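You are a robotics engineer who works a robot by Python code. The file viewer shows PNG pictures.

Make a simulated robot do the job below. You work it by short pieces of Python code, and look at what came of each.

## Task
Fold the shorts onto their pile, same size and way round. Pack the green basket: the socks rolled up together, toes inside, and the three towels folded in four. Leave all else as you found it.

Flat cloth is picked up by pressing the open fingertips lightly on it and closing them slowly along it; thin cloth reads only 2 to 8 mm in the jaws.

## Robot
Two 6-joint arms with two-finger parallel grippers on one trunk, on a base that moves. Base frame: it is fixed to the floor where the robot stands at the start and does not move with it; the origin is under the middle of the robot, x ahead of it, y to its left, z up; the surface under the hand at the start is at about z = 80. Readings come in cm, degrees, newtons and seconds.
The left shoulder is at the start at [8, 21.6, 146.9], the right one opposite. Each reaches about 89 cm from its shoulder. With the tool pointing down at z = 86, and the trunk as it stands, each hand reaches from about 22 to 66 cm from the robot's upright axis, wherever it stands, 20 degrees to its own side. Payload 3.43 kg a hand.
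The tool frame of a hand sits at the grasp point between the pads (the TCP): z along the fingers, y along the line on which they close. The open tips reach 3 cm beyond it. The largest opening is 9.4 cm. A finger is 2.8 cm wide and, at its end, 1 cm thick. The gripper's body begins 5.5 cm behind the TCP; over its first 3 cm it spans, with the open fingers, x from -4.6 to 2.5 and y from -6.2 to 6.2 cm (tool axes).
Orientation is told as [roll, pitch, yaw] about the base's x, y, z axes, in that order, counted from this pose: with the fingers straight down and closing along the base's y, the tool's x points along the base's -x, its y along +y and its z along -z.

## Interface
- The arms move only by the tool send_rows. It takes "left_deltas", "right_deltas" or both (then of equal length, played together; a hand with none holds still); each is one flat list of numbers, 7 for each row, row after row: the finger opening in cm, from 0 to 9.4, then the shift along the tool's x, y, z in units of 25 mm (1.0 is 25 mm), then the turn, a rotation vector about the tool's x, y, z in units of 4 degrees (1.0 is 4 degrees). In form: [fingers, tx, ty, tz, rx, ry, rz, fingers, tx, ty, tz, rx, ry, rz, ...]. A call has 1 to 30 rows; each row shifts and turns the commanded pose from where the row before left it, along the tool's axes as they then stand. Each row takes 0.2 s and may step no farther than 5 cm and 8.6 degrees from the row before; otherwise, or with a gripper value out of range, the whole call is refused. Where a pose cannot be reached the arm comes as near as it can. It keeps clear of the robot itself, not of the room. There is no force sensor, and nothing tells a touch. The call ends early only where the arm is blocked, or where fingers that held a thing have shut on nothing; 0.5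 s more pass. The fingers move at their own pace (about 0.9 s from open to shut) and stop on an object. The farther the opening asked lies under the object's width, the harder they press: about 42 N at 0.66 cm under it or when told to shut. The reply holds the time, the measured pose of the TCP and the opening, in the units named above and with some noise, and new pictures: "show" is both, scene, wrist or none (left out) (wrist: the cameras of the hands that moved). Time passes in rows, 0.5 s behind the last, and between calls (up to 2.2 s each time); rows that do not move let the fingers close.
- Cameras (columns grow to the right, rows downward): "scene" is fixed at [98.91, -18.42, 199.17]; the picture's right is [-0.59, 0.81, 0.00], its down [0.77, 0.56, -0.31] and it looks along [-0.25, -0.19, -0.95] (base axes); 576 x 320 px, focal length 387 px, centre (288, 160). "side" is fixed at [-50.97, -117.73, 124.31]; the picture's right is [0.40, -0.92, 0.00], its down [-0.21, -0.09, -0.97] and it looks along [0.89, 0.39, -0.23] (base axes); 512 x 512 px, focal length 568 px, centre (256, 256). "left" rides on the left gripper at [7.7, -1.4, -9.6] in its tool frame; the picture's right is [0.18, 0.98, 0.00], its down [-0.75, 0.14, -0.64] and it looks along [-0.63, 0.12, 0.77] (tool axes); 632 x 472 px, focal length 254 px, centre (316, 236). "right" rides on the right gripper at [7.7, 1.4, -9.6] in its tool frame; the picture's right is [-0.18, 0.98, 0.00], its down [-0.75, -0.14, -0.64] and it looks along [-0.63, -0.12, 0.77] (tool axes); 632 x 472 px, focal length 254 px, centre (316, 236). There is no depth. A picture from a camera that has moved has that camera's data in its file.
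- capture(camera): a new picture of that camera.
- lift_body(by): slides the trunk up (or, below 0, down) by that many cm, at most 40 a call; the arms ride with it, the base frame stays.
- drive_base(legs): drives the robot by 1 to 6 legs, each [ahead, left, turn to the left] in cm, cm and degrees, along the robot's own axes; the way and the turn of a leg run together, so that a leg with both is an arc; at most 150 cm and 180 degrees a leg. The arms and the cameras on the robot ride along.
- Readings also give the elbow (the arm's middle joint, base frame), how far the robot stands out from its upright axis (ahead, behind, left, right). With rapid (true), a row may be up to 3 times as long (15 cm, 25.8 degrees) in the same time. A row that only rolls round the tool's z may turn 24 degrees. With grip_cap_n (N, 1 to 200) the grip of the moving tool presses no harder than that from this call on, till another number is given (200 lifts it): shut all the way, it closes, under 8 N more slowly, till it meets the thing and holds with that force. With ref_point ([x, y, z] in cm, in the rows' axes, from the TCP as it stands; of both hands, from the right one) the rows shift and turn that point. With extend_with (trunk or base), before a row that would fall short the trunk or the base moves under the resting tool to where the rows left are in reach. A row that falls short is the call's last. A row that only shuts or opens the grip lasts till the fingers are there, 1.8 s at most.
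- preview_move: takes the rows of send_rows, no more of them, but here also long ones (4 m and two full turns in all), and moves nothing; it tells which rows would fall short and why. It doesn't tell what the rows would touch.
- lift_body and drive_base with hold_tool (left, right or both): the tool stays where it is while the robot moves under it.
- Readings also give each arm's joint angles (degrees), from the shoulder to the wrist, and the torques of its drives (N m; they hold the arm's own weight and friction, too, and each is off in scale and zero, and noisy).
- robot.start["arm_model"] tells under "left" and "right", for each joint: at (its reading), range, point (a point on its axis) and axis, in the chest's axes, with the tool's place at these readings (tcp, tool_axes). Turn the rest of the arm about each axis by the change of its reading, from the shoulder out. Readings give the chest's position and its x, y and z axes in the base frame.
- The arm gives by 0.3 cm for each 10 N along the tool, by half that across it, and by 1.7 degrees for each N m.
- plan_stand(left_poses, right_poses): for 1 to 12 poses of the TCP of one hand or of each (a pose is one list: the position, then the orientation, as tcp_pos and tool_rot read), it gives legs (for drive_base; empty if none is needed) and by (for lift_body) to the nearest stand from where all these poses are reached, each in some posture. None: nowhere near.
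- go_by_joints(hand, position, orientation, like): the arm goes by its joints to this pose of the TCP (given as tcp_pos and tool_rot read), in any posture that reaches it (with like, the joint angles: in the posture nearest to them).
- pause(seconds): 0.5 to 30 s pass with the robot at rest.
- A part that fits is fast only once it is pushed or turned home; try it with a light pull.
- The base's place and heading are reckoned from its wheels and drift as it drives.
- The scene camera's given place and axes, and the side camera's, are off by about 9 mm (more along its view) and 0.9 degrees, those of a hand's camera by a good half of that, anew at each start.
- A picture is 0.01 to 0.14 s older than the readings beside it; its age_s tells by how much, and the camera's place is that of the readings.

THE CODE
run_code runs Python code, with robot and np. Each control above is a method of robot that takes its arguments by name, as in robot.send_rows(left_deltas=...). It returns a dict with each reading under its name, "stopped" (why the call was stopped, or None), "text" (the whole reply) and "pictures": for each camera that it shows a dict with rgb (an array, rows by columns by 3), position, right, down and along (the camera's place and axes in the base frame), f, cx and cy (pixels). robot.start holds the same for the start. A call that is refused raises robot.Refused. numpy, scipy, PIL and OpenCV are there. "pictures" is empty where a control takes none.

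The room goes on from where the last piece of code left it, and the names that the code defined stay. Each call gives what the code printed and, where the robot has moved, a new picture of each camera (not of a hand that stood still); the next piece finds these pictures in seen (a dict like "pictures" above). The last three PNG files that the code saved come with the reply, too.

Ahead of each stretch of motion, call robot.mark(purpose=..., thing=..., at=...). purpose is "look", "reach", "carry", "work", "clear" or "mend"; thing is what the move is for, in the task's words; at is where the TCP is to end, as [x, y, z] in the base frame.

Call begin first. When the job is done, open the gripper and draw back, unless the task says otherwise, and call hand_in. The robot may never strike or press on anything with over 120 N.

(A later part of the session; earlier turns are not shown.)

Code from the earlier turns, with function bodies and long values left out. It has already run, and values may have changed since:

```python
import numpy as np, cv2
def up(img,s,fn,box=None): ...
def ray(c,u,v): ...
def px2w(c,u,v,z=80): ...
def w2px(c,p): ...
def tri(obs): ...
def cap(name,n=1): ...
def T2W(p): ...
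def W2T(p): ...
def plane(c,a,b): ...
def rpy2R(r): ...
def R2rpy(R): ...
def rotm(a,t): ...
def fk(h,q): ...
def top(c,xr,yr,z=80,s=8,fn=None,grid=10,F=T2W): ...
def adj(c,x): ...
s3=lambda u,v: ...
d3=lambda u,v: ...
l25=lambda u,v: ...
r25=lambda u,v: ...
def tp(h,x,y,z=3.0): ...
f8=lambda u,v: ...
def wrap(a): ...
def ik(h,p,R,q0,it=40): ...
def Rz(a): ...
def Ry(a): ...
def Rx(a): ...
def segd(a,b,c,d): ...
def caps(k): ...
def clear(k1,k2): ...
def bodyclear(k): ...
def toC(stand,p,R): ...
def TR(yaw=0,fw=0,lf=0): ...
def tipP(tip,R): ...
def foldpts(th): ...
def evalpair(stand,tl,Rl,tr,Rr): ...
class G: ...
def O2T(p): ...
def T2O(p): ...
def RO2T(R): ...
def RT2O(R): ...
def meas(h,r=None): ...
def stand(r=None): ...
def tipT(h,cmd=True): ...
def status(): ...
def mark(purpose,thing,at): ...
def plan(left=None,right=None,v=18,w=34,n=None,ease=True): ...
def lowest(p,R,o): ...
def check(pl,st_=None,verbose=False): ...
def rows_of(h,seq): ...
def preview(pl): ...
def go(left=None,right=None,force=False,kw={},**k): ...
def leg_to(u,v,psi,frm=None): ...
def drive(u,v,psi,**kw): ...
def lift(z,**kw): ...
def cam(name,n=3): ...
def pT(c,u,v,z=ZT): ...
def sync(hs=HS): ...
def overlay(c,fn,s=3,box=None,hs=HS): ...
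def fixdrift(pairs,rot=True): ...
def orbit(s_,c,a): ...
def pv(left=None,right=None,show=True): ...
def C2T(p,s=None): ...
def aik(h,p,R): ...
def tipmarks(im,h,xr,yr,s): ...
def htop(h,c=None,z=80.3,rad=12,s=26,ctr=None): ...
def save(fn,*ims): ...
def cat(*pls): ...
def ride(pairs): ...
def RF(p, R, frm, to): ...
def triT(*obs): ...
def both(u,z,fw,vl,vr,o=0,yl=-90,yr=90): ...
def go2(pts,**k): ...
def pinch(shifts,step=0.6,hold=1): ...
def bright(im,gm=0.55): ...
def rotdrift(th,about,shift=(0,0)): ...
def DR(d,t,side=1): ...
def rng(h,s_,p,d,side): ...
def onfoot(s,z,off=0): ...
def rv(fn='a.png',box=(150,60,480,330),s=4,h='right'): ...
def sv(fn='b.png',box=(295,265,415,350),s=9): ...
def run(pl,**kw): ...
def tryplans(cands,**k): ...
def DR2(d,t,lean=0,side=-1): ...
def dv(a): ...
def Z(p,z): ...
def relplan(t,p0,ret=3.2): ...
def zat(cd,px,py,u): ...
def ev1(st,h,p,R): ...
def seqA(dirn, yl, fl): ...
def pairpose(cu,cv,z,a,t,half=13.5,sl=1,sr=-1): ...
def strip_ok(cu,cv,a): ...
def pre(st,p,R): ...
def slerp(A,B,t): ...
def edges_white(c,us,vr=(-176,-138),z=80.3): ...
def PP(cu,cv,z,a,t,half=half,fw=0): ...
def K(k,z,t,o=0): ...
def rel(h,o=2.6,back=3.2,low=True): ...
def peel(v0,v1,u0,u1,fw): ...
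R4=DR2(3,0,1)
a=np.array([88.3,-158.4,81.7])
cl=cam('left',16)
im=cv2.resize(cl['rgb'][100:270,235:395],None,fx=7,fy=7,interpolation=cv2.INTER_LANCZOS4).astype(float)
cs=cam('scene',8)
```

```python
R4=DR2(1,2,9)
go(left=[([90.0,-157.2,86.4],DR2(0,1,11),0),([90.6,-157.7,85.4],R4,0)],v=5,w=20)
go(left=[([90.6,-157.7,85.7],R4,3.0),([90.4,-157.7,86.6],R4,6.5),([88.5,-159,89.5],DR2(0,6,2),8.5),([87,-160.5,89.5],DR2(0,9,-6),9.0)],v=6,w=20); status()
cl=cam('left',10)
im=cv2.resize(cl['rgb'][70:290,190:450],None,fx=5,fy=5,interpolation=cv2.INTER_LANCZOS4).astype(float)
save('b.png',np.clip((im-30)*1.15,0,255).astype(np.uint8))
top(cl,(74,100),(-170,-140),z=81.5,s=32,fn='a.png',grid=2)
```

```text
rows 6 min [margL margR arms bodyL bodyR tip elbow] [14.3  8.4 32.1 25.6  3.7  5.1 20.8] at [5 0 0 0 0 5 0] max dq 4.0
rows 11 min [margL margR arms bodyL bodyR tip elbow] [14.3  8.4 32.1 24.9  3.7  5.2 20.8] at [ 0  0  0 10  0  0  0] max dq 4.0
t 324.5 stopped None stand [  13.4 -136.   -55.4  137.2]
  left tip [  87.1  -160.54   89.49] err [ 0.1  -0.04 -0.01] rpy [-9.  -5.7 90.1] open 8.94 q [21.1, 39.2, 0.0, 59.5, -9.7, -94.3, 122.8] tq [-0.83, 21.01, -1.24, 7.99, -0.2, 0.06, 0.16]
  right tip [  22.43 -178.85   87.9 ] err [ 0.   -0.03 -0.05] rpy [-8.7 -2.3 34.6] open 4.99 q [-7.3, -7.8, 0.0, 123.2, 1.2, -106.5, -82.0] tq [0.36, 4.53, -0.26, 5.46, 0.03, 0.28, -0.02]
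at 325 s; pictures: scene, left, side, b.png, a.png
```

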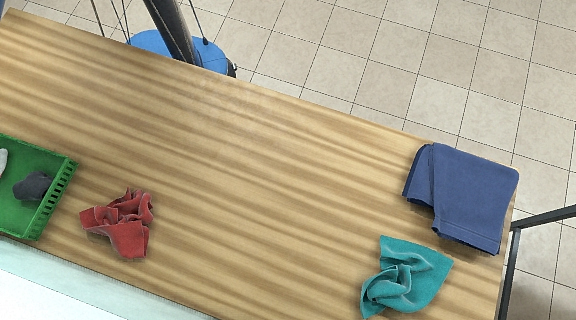

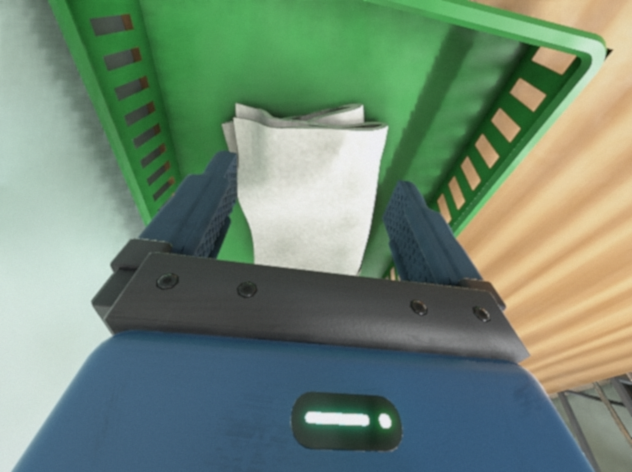

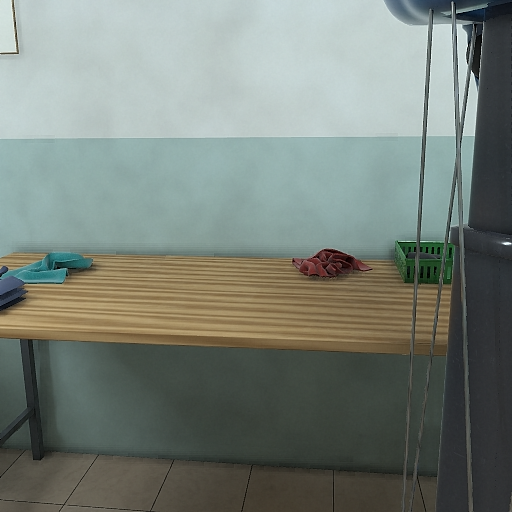

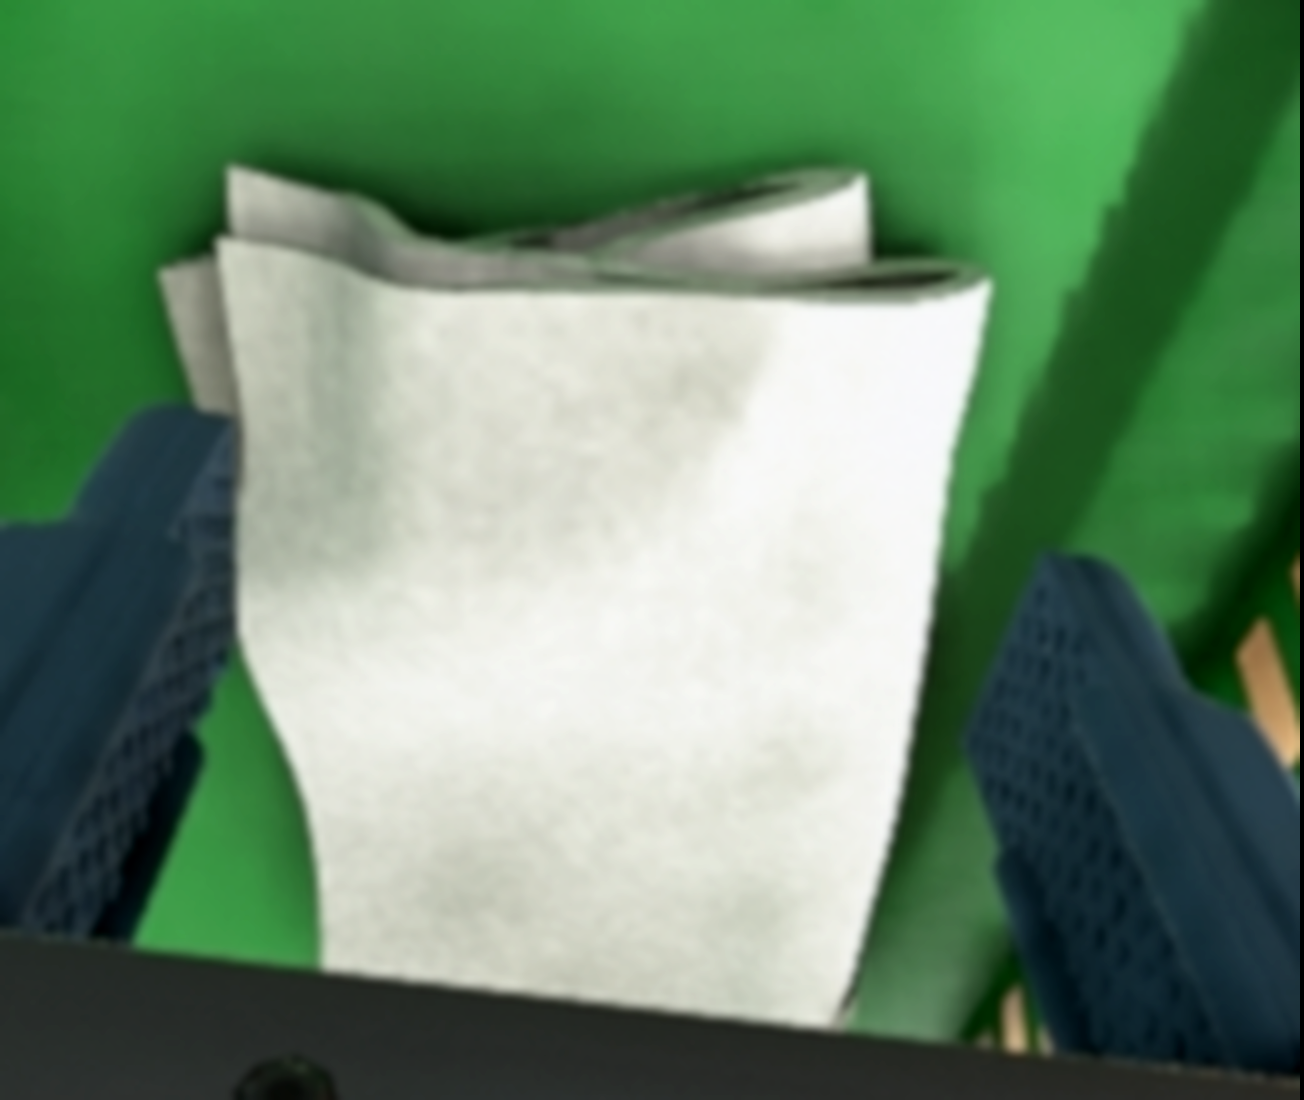

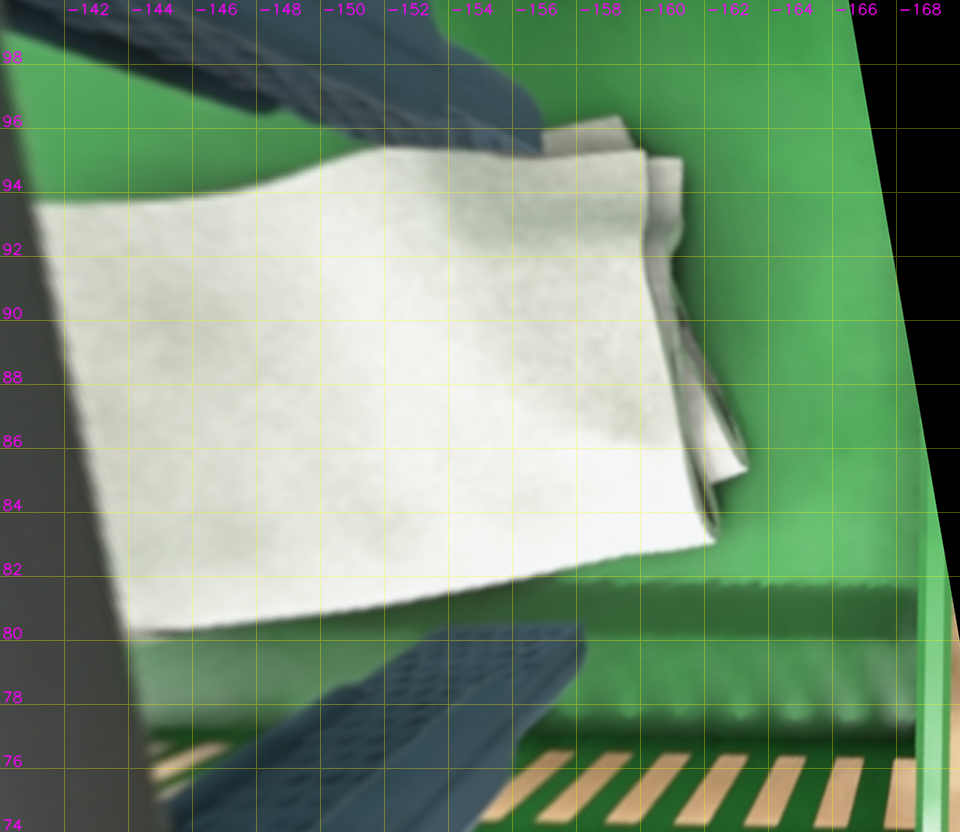

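```python
mark('clear','white towel',[92,-149,92])
go(left=[([92.5,-149.5,91.5],DR2(0,10,6),3.0)],v=10,w=25); status()
cl=cam('left',10)
im=cv2.resize(cl['rgb'][20:270,180:470],None,fx=4.4,fy=4.4,interpolation=cv2.INTER_LANCZOS4).astype(float)
save('b.png',np.clip((im-60)*1.3,0,255).astype(np.uint8))
top(cl,(74,100),(-170,-136),z=81.5,s=30,fn='a.png',grid=2); print(W2T(cl['position']))
```

```text
rows 9 min [margL margR arms bodyL bodyR tip elbow] [20.2  8.4 32.1 24.2  3.7  8.6 20.8] at [2 0 0 4 0 0 0] max dq 2.0
t 327.1 stopped None stand [  13.4 -136.   -55.4  137.2]
  left tip [  92.54 -149.49   91.41] err [ 0.04  0.01 -0.09] rpy [-9.9  6.1 90. ] open 2.94 q [37.8, 34.9, 0.0, 70.5, 2.8, -94.0, 108.6] tq [-1.44, 20.29, -1.04, 8.27, 0.15, 0.16, 0.06]
  right tip [  22.44 -178.83   87.91] err [ 0.02 -0.01 -0.04] rpy [-8.7 -2.3 34.6] open 4.99 q [-7.3, -7.8, 0.0, 123.2, 1.2, -106.5, -82.0] tq [0.3, 4.61, -0.31, 5.39, 0.0, 0.28, -0.02]
[  91.46230858 -155.49561934  105.18919351]
at 327 s; pictures: scene, left, side, b.png, a.png
```

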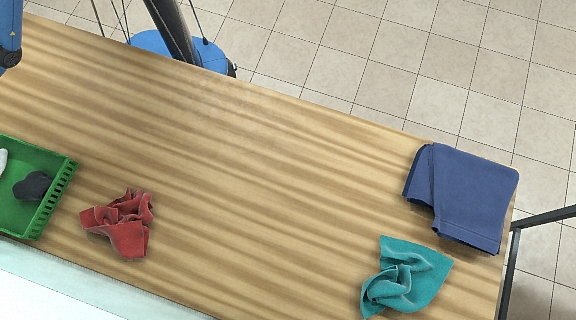

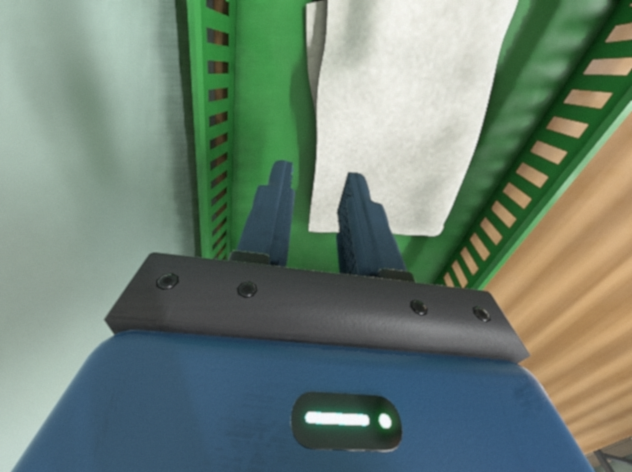

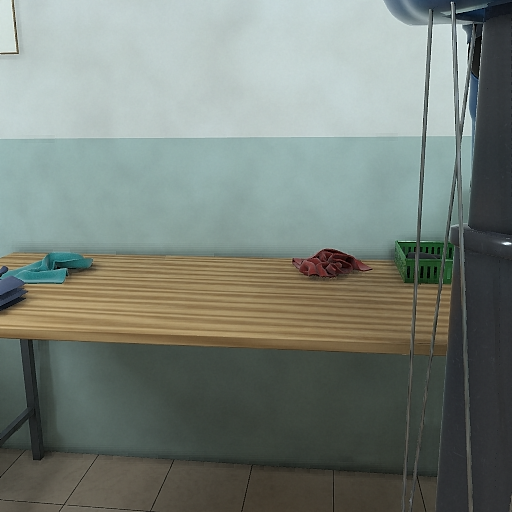

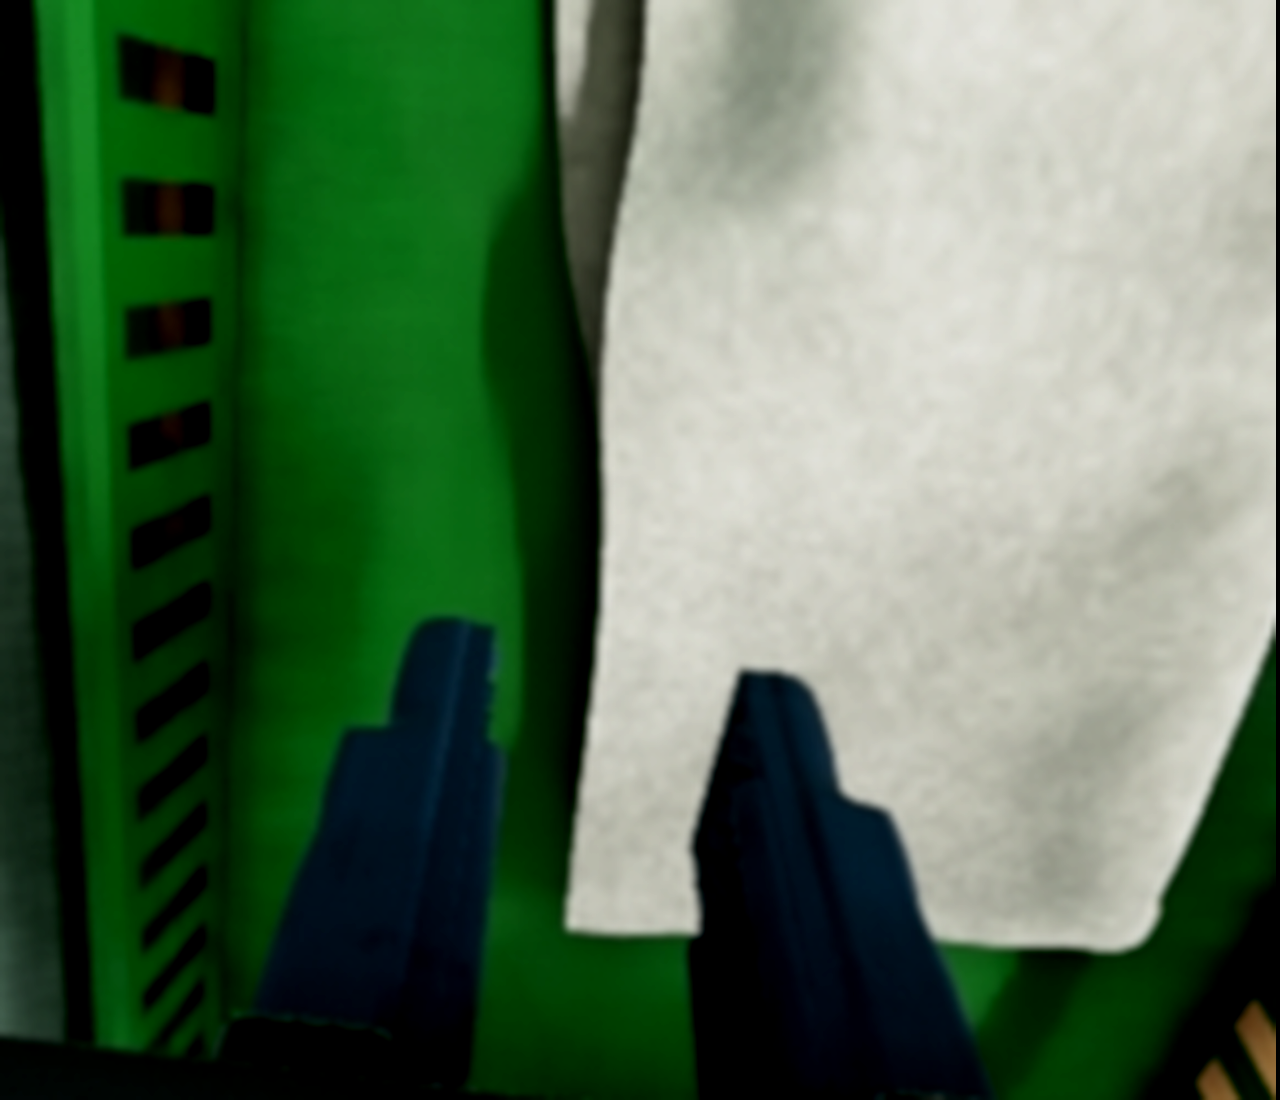

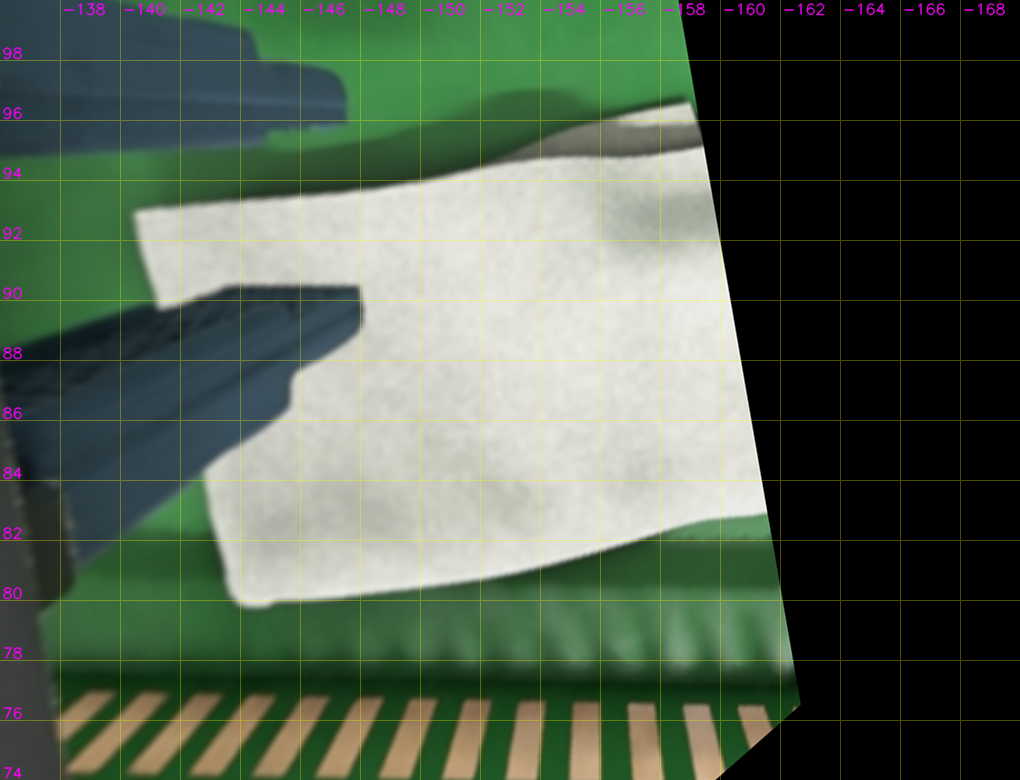

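```python
eW=np.array([-0.22,0.975,0]); dW=-77.3
R5=DR(dW,12,-1); a=np.array([87.0,-144.9,81.4])
mark('mend','white towel',a)
go(left=[([88.5,-145.5,89],DR(-60,8,-1),5.0),(a+[0,0,4.5],R5,5.6),(a,R5,5.6)],v=9,w=38); status()
cl=rv('b.png',box=(100,0,520,300),s=2.8,h='left')
```

```text
rows 17 min [margL margR arms bodyL bodyR tip elbow] [15.4  8.4 32.1 20.5  3.7  0.6 20.8] at [ 9  0  0 14  0 16  0] max dq 9.0
t 331.0 stopped None stand [  13.4 -136.   -55.3  137.2]
  left tip [  87.07 -144.9    81.58] err [ 0.07 -0.    0.18] rpy [-12.   -0.2  12.9] open 5.63 q [44.3, 26.1, 0.0, 67.3, 10.9, -88.4, 24.1] tq [-1.52, 15.03, -1.07, 6.1, 0.18, -0.16, 0.19]
  right tip [  22.39 -178.82   87.91] err [-0.03 -0.   -0.04] rpy [-8.7 -2.3 34.6] open 4.99 q [-7.3, -7.8, 0.0, 123.2, 1.2, -106.5, -82.0] tq [0.31, 4.37, -0.31, 5.42, 0.0, 0.25, -0.01]
at 331 s; pictures: scene, left, side, b.png
```

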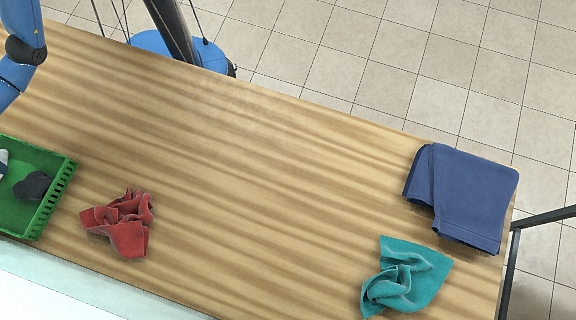

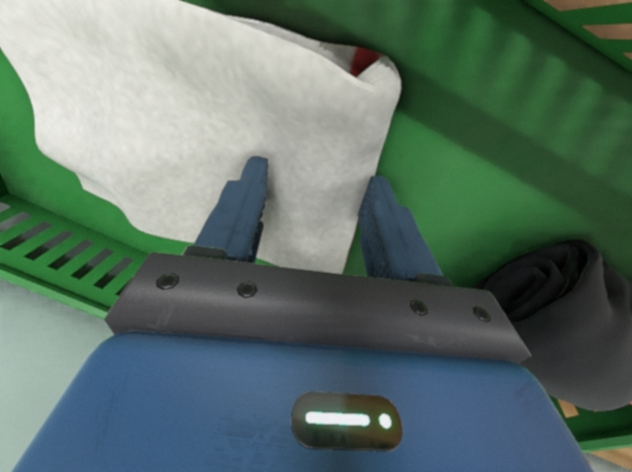

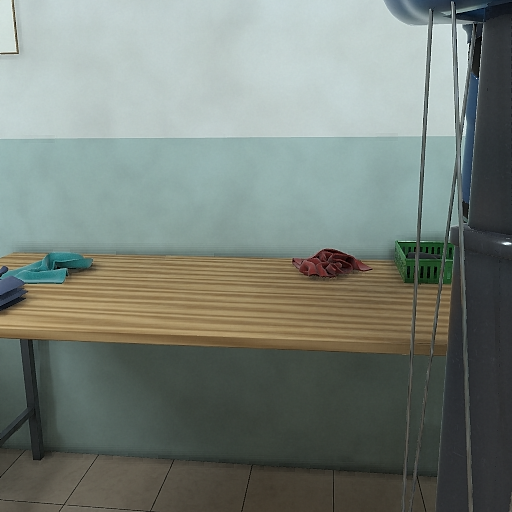

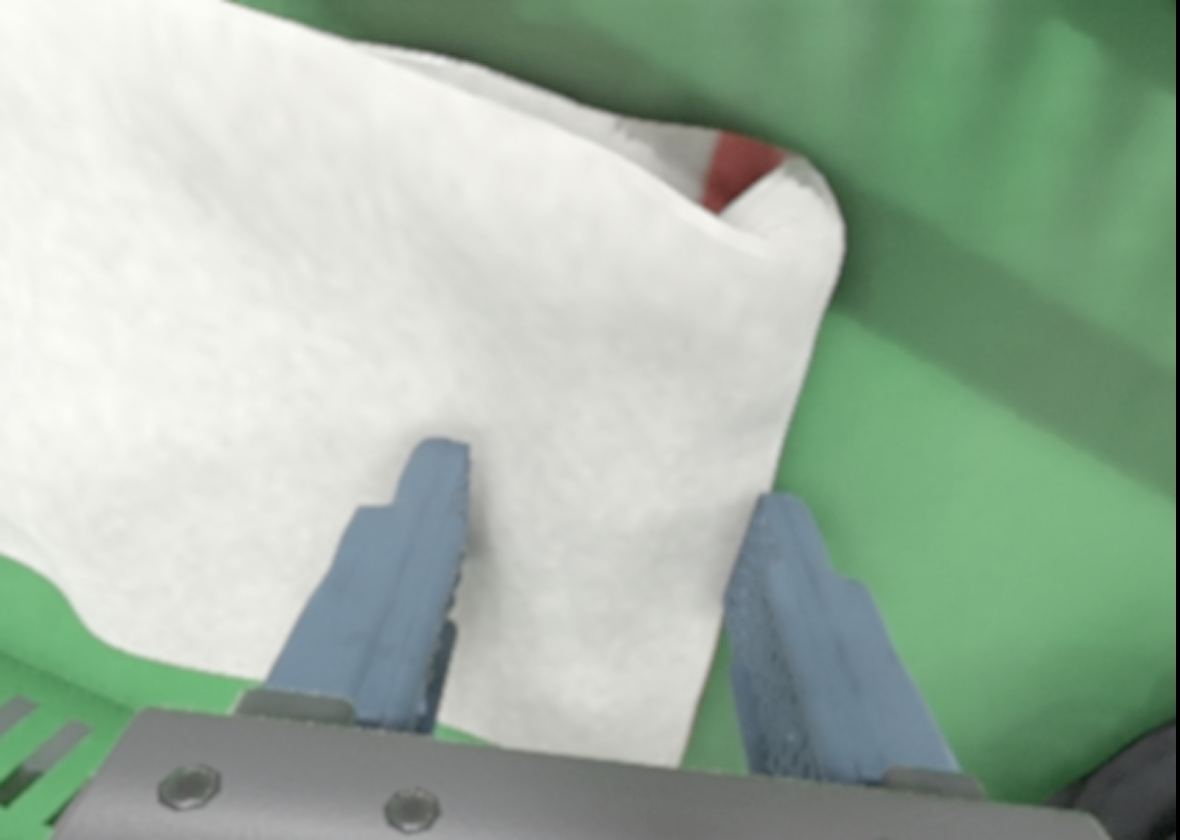

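```python
run(pinch({'left':-1.8*eW+[0,0,0.15]},step=0.8)); status()
p,R=tipT('left')
go(left=[([87.4,-148,86.5],DR(-79,12,-1),0),([87.4,-151.5,92],DR(-83,12,-1),0),([87,-157,97.5],TR(3,2,-10),0),([86.3,-162.5,100.6],TR(0,3,-8),0)],v=10,w=25); status()
cl=cam('left',6)
im=cv2.resize(cl['rgb'][0:290,190:470],None,fx=4,fy=4,interpolation=cv2.INTER_LANCZOS4).astype(float)
save('b.png',np.clip((im-60)*1.3,0,255).astype(np.uint8))
```

```text
t 332.9 stopped None stand [  13.3 -136.   -55.3  137.2]
  left tip [  87.49 -146.63   81.76] err [0.1  0.02 0.22] rpy [-12.4  -0.3  12.5] open 1.5 q [42.6, 27.5, 0.0, 65.3, 11.1, -87.3, 25.2] tq [-0.78, 15.43, -0.84, 6.43, 0.13, 0.24, 0.16]
  right tip [  22.38 -178.8    87.92] err [-0.05  0.01 -0.03] rpy [-8.7 -2.3 34.6] open 4.99 q [-7.3, -7.8, 0.0, 123.2, 1.2, -106.5, -82.0] tq [0.22, 4.54, -0.19, 5.51, -0.02, 0.22, -0.01]
rows 15 min [margL margR arms bodyL bodyR tip elbow] [ 5.3  8.4 32.1 21.3  3.8  2.  20.8] at [13  0  0  0  0  0  0] max dq 3.0
t 336.3 stopped None stand [  13.4 -136.   -55.3  137.2]
  left tip [  86.37 -162.43  100.58] err [ 0.07  0.07 -0.02] rpy [-8.4 -3.   0.3] open 1.44 q [25.2, 42.2, 0.0, 74.5, 6.1, -109.7, 32.6] tq [-1.41, 22.93, -1.08, 6.9, 0.26, 0.13, 0.03]
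  right tip [  22.44 -178.83   87.91] err [ 0.02 -0.01 -0.04] rpy [-8.7 -2.3 34.6] open 4.99 q [-7.3, -7.8, 0.0, 123.2, 1.2, -106.5, -82.0] tq [0.31, 4.55, -0.2, 5.37, 0.01, 0.26, -0.03]
at 337 s; pictures: scene, left, side, b.png
```

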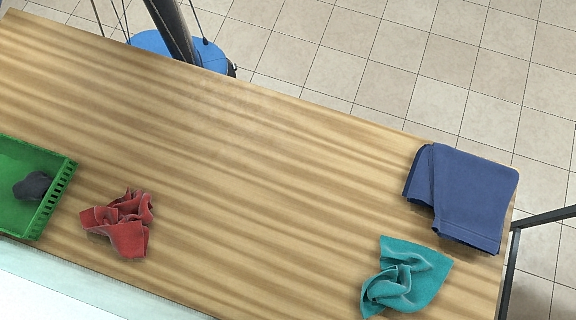

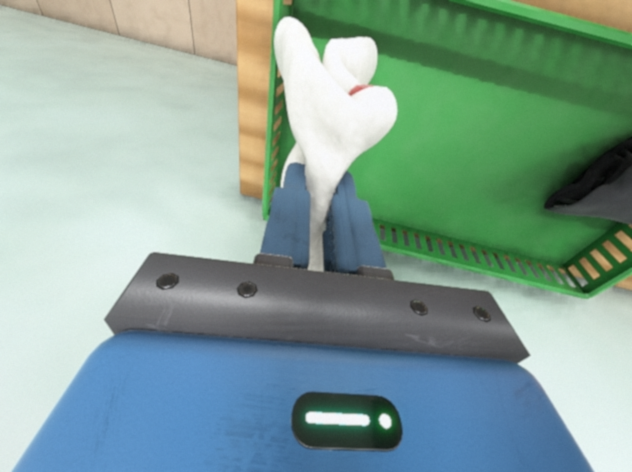

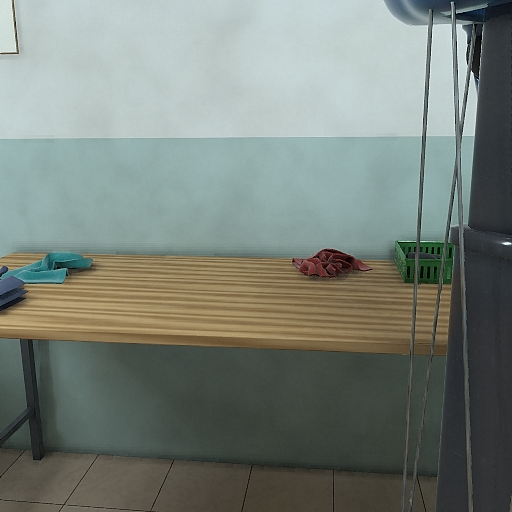

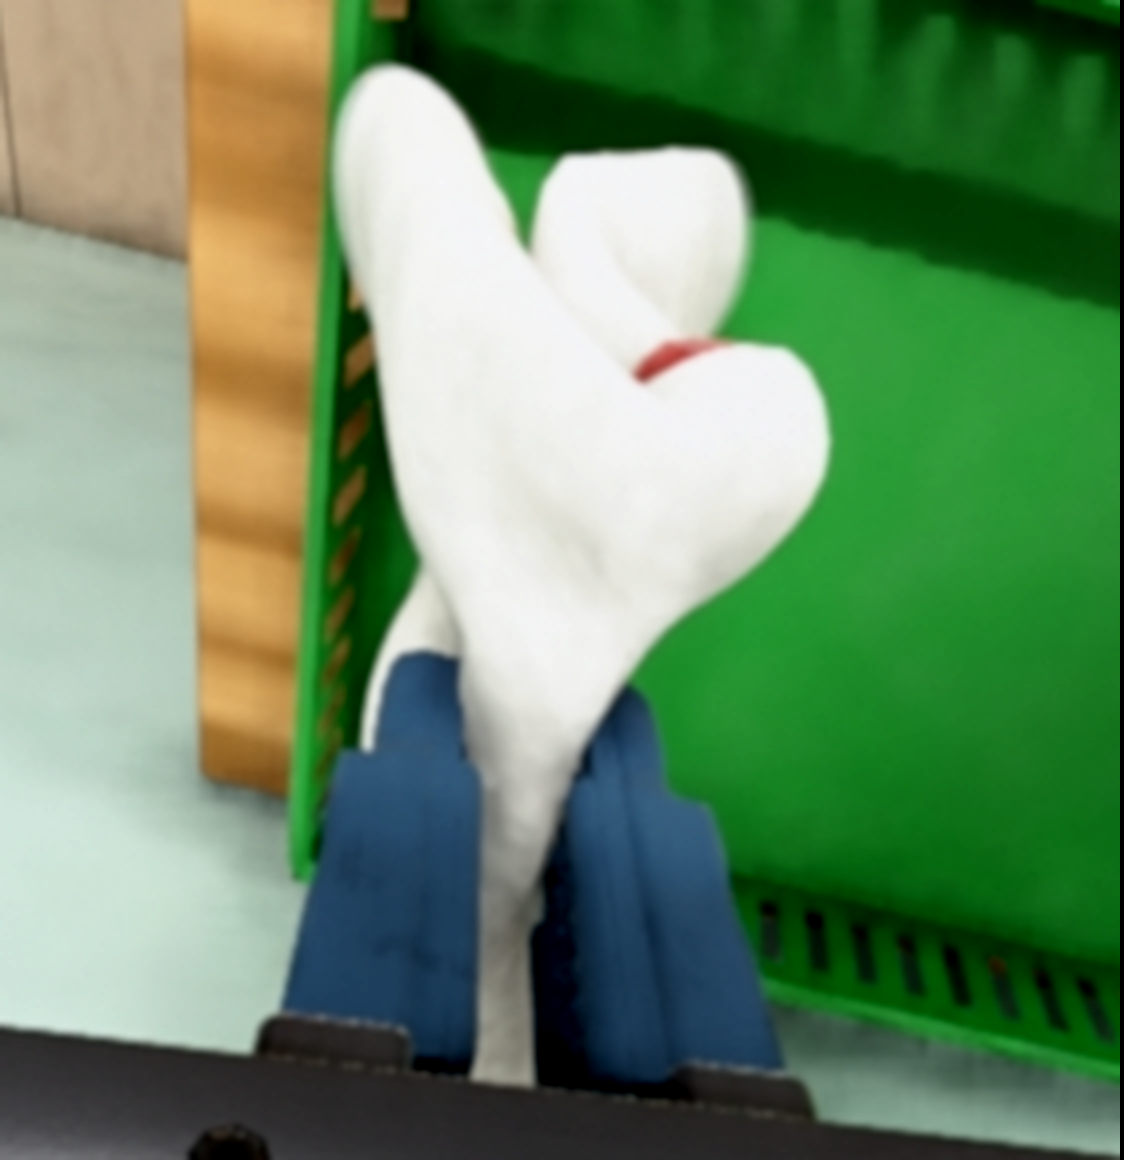

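```python
W3=[([86,-162,98.6],TR(0,2,-12),0),([85.8,-159.5,96.7],TR(0,1,-16),0),([85.6,-156,93.6],TR(0,0,-19),0),([85.5,-152.4,89.7],TR(0,0,-23),0),([85.5,-149.2,85.8],TR(0,0,-27),0),([85.5,-146.8,82.7],TR(0,0,-30),0)]
go(left=W3,v=9,w=25); status()
cl=rv('b.png',box=(60,0,500,280),s=2.8,h='left')
```

```text
rows 16 min [margL margR arms bodyL bodyR tip elbow] [ 6.1  8.4 32.1 19.7  3.7  2.2 20.8] at [ 0  0  0 14  0 15  0] max dq 3.0
t 341.6 stopped None stand [  13.4 -136.   -55.4  137.2]
  left tip [  85.58 -146.78   82.72] err [0.08 0.02 0.02] rpy [-30.    0.   -0.1] open 1.41 q [49.9, 24.2, 0.0, 67.8, 29.8, -89.1, 5.7] tq [-1.34, 16.76, -1.09, 7.53, 0.74, -0.08, 0.25]
  right tip [  22.44 -178.83   87.91] err [ 0.02 -0.01 -0.04] rpy [-8.7 -2.3 34.6] open 4.99 q [-7.3, -7.8, 0.0, 123.2, 1.2, -106.5, -82.0] tq [0.13, 4.6, -0.22, 5.4, -0.04, 0.22, -0.02]
at 342 s; pictures: scene, left, side, b.png
```

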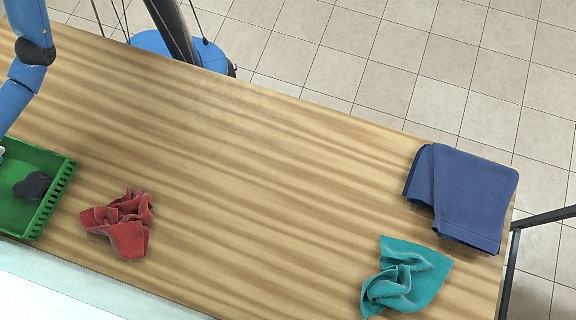

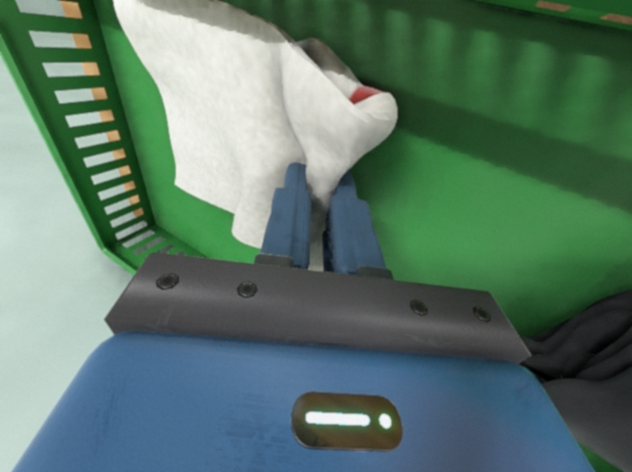

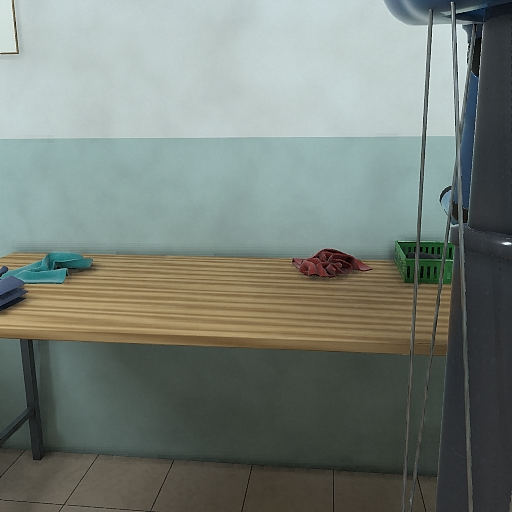

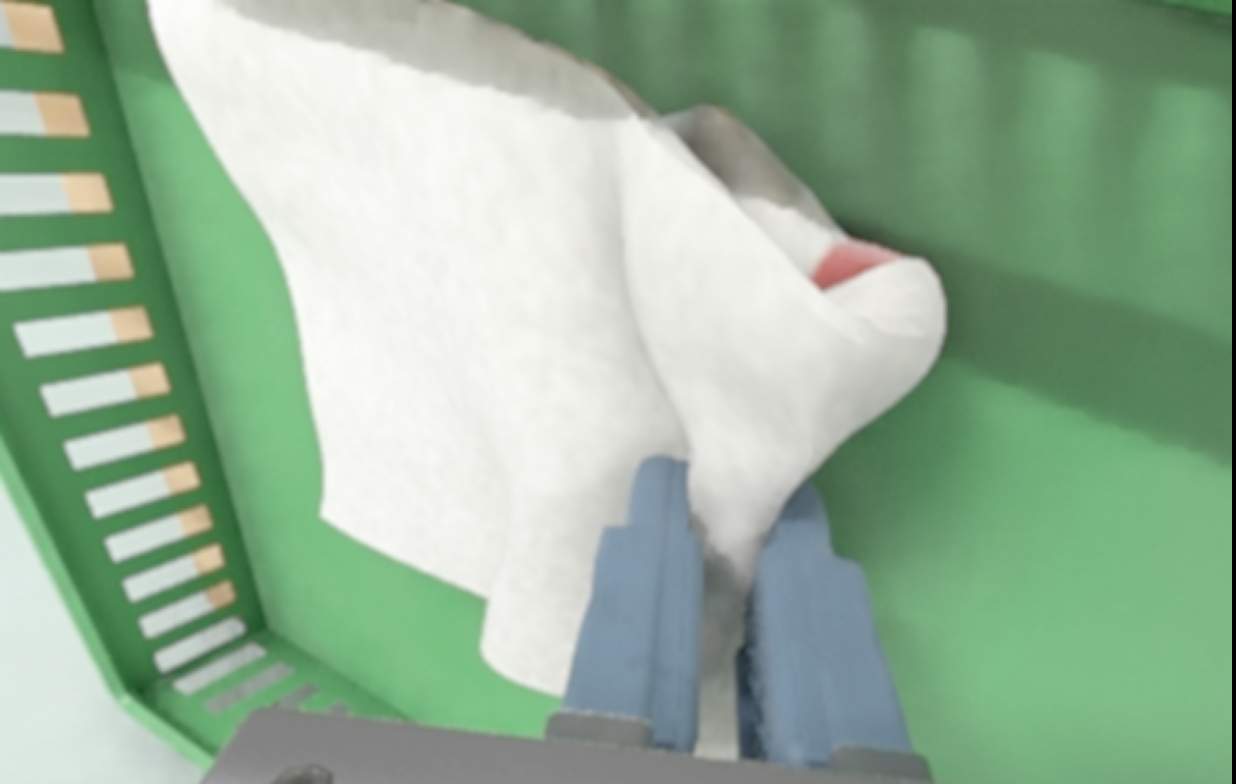

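```python
R=TR(0,0,-32)
mark('clear','white towel',[91,-156,94])
go(left=[([85.5,-146.0,82.6],R,3.2),([85.5,-143.9,85.3],R,4.2),([86,-143,90],TR(0,3,-22),4.5),([91,-154,94],TR(0,8,-8),3.0)],v=9,w=25); status()
cl=cam('left',10)
im=cv2.resize(cl['rgb'][0:270,130:520],None,fx=3.4,fy=3.4,interpolation=cv2.INTER_LANCZOS4).astype(float)
save('b.png',np.clip((im-60)*1.3,0,255).astype(np.uint8))
top(cl,(74,100),(-170,-136),z=81.5,s=30,fn='a.png',grid=2); print(W2T(cl['position']))
```

```text
rows 16 min [margL margR arms bodyL bodyR tip elbow] [11.2  8.4 32.1 19.4  3.7  1.4 20.8] at [9 0 0 5 0 1 0] max dq 5.0
t 345.3 stopped None stand [  13.4 -136.   -55.3  137.2]
  left tip [  91.07 -153.99   94.03] err [0.07 0.01 0.03] rpy [-8.4 -8.   0.6] open 3.05 q [34.1, 36.7, 0.0, 72.0, 4.9, -98.2, 22.4] tq [-1.05, 20.34, -0.57, 7.62, 0.24, 0.14, 0.11]
  right tip [  22.44 -178.82   87.91] err [ 0.02 -0.   -0.04] rpy [-8.7 -2.3 34.6] open 4.99 q [-7.3, -7.8, 0.0, 123.2, 1.2, -106.5, -82.0] tq [0.22, 4.78, -0.3, 5.51, 0.01, 0.28, -0.01]
[  81.99369153 -153.49185022  105.98856698]
at 345 s; pictures: scene, left, side, b.png, a.png
```

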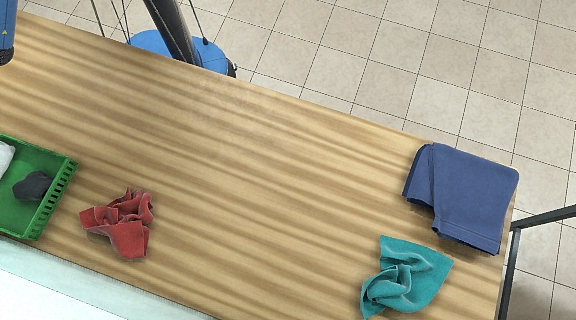

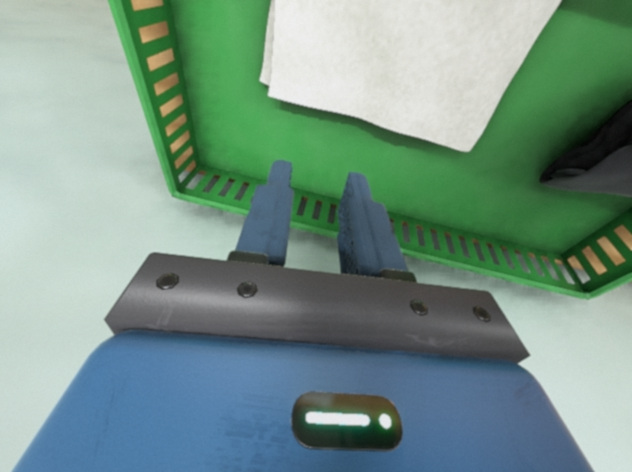

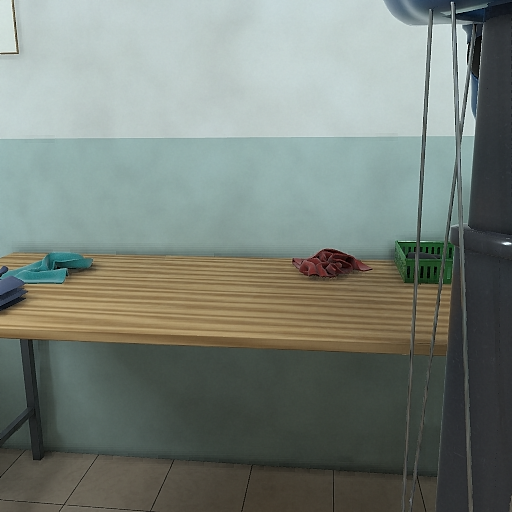

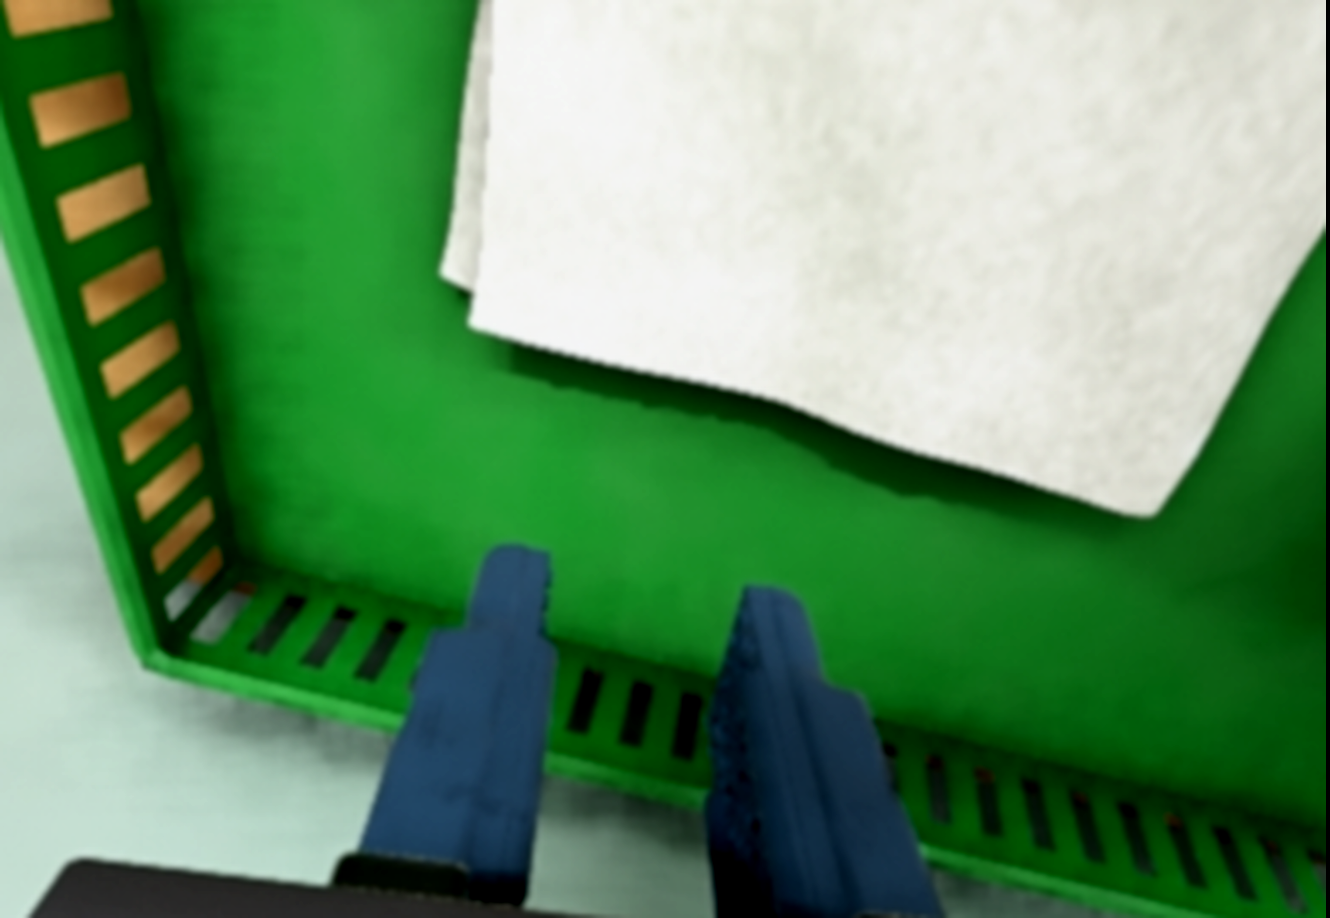

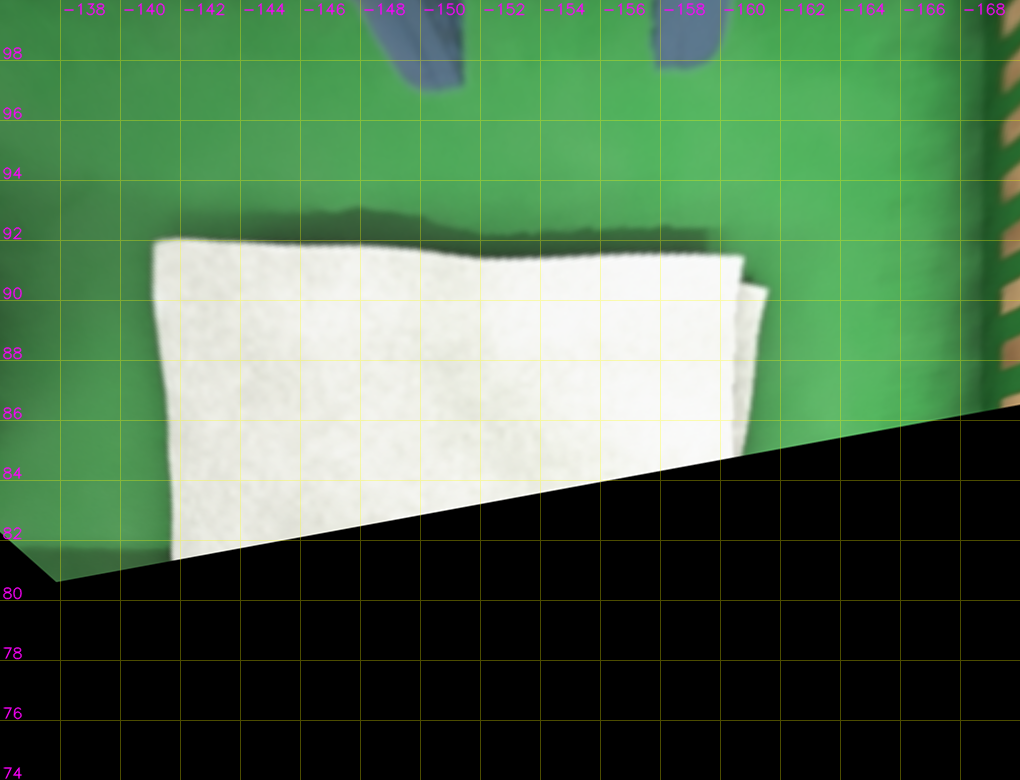

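```python
mark('look','white towel',[86.5,-163.8,85.5])
go(left=[([88,-161,90],DR(-35,0,-1),7),([86.5,-163.8,85.6],DR2(0,12,-14),9.0)],v=10,w=38); status()
cl=cam('left',10)
im=cv2.resize(cl['rgb'][90:290,190:450],None,fx=5,fy=5,interpolation=cv2.INTER_LANCZOS4).astype(float)
save('a.png',np.clip((im-30)*1.15,0,255).astype(np.uint8))
top(cl,(74,100),(-170,-140),z=81.0,s=30,fn='b.png',grid=2)
```

```text
rows 15 min [margL margR arms bodyL bodyR tip elbow] [ 6.9  8.4 32.1 25.3  3.7  4.2 20.8] at [14  0  0  0  0 14  0] max dq 10.0
t 348.8 stopped None stand [  13.4 -136.   -55.4  137.2]
  left tip [  86.61 -163.82   85.58] err [ 0.11 -0.02 -0.02] rpy [-12.  -13.9  89.9] open 8.95 q [15.0, 47.6, 0.0, 35.2, -18.4, -82.8, 131.1] tq [-1.47, 23.2, -1.08, 6.9, -0.38, 0.02, 0.14]
  right tip [  22.44 -178.82   87.91] err [ 0.02 -0.   -0.04] rpy [-8.7 -2.3 34.6] open 4.99 q [-7.3, -7.8, 0.0, 123.2, 1.2, -106.5, -82.0] tq [0.26, 4.58, -0.19, 5.35, 0.0, 0.29, -0.01]
at 349 s; pictures: scene, left, side, a.png, b.png
```

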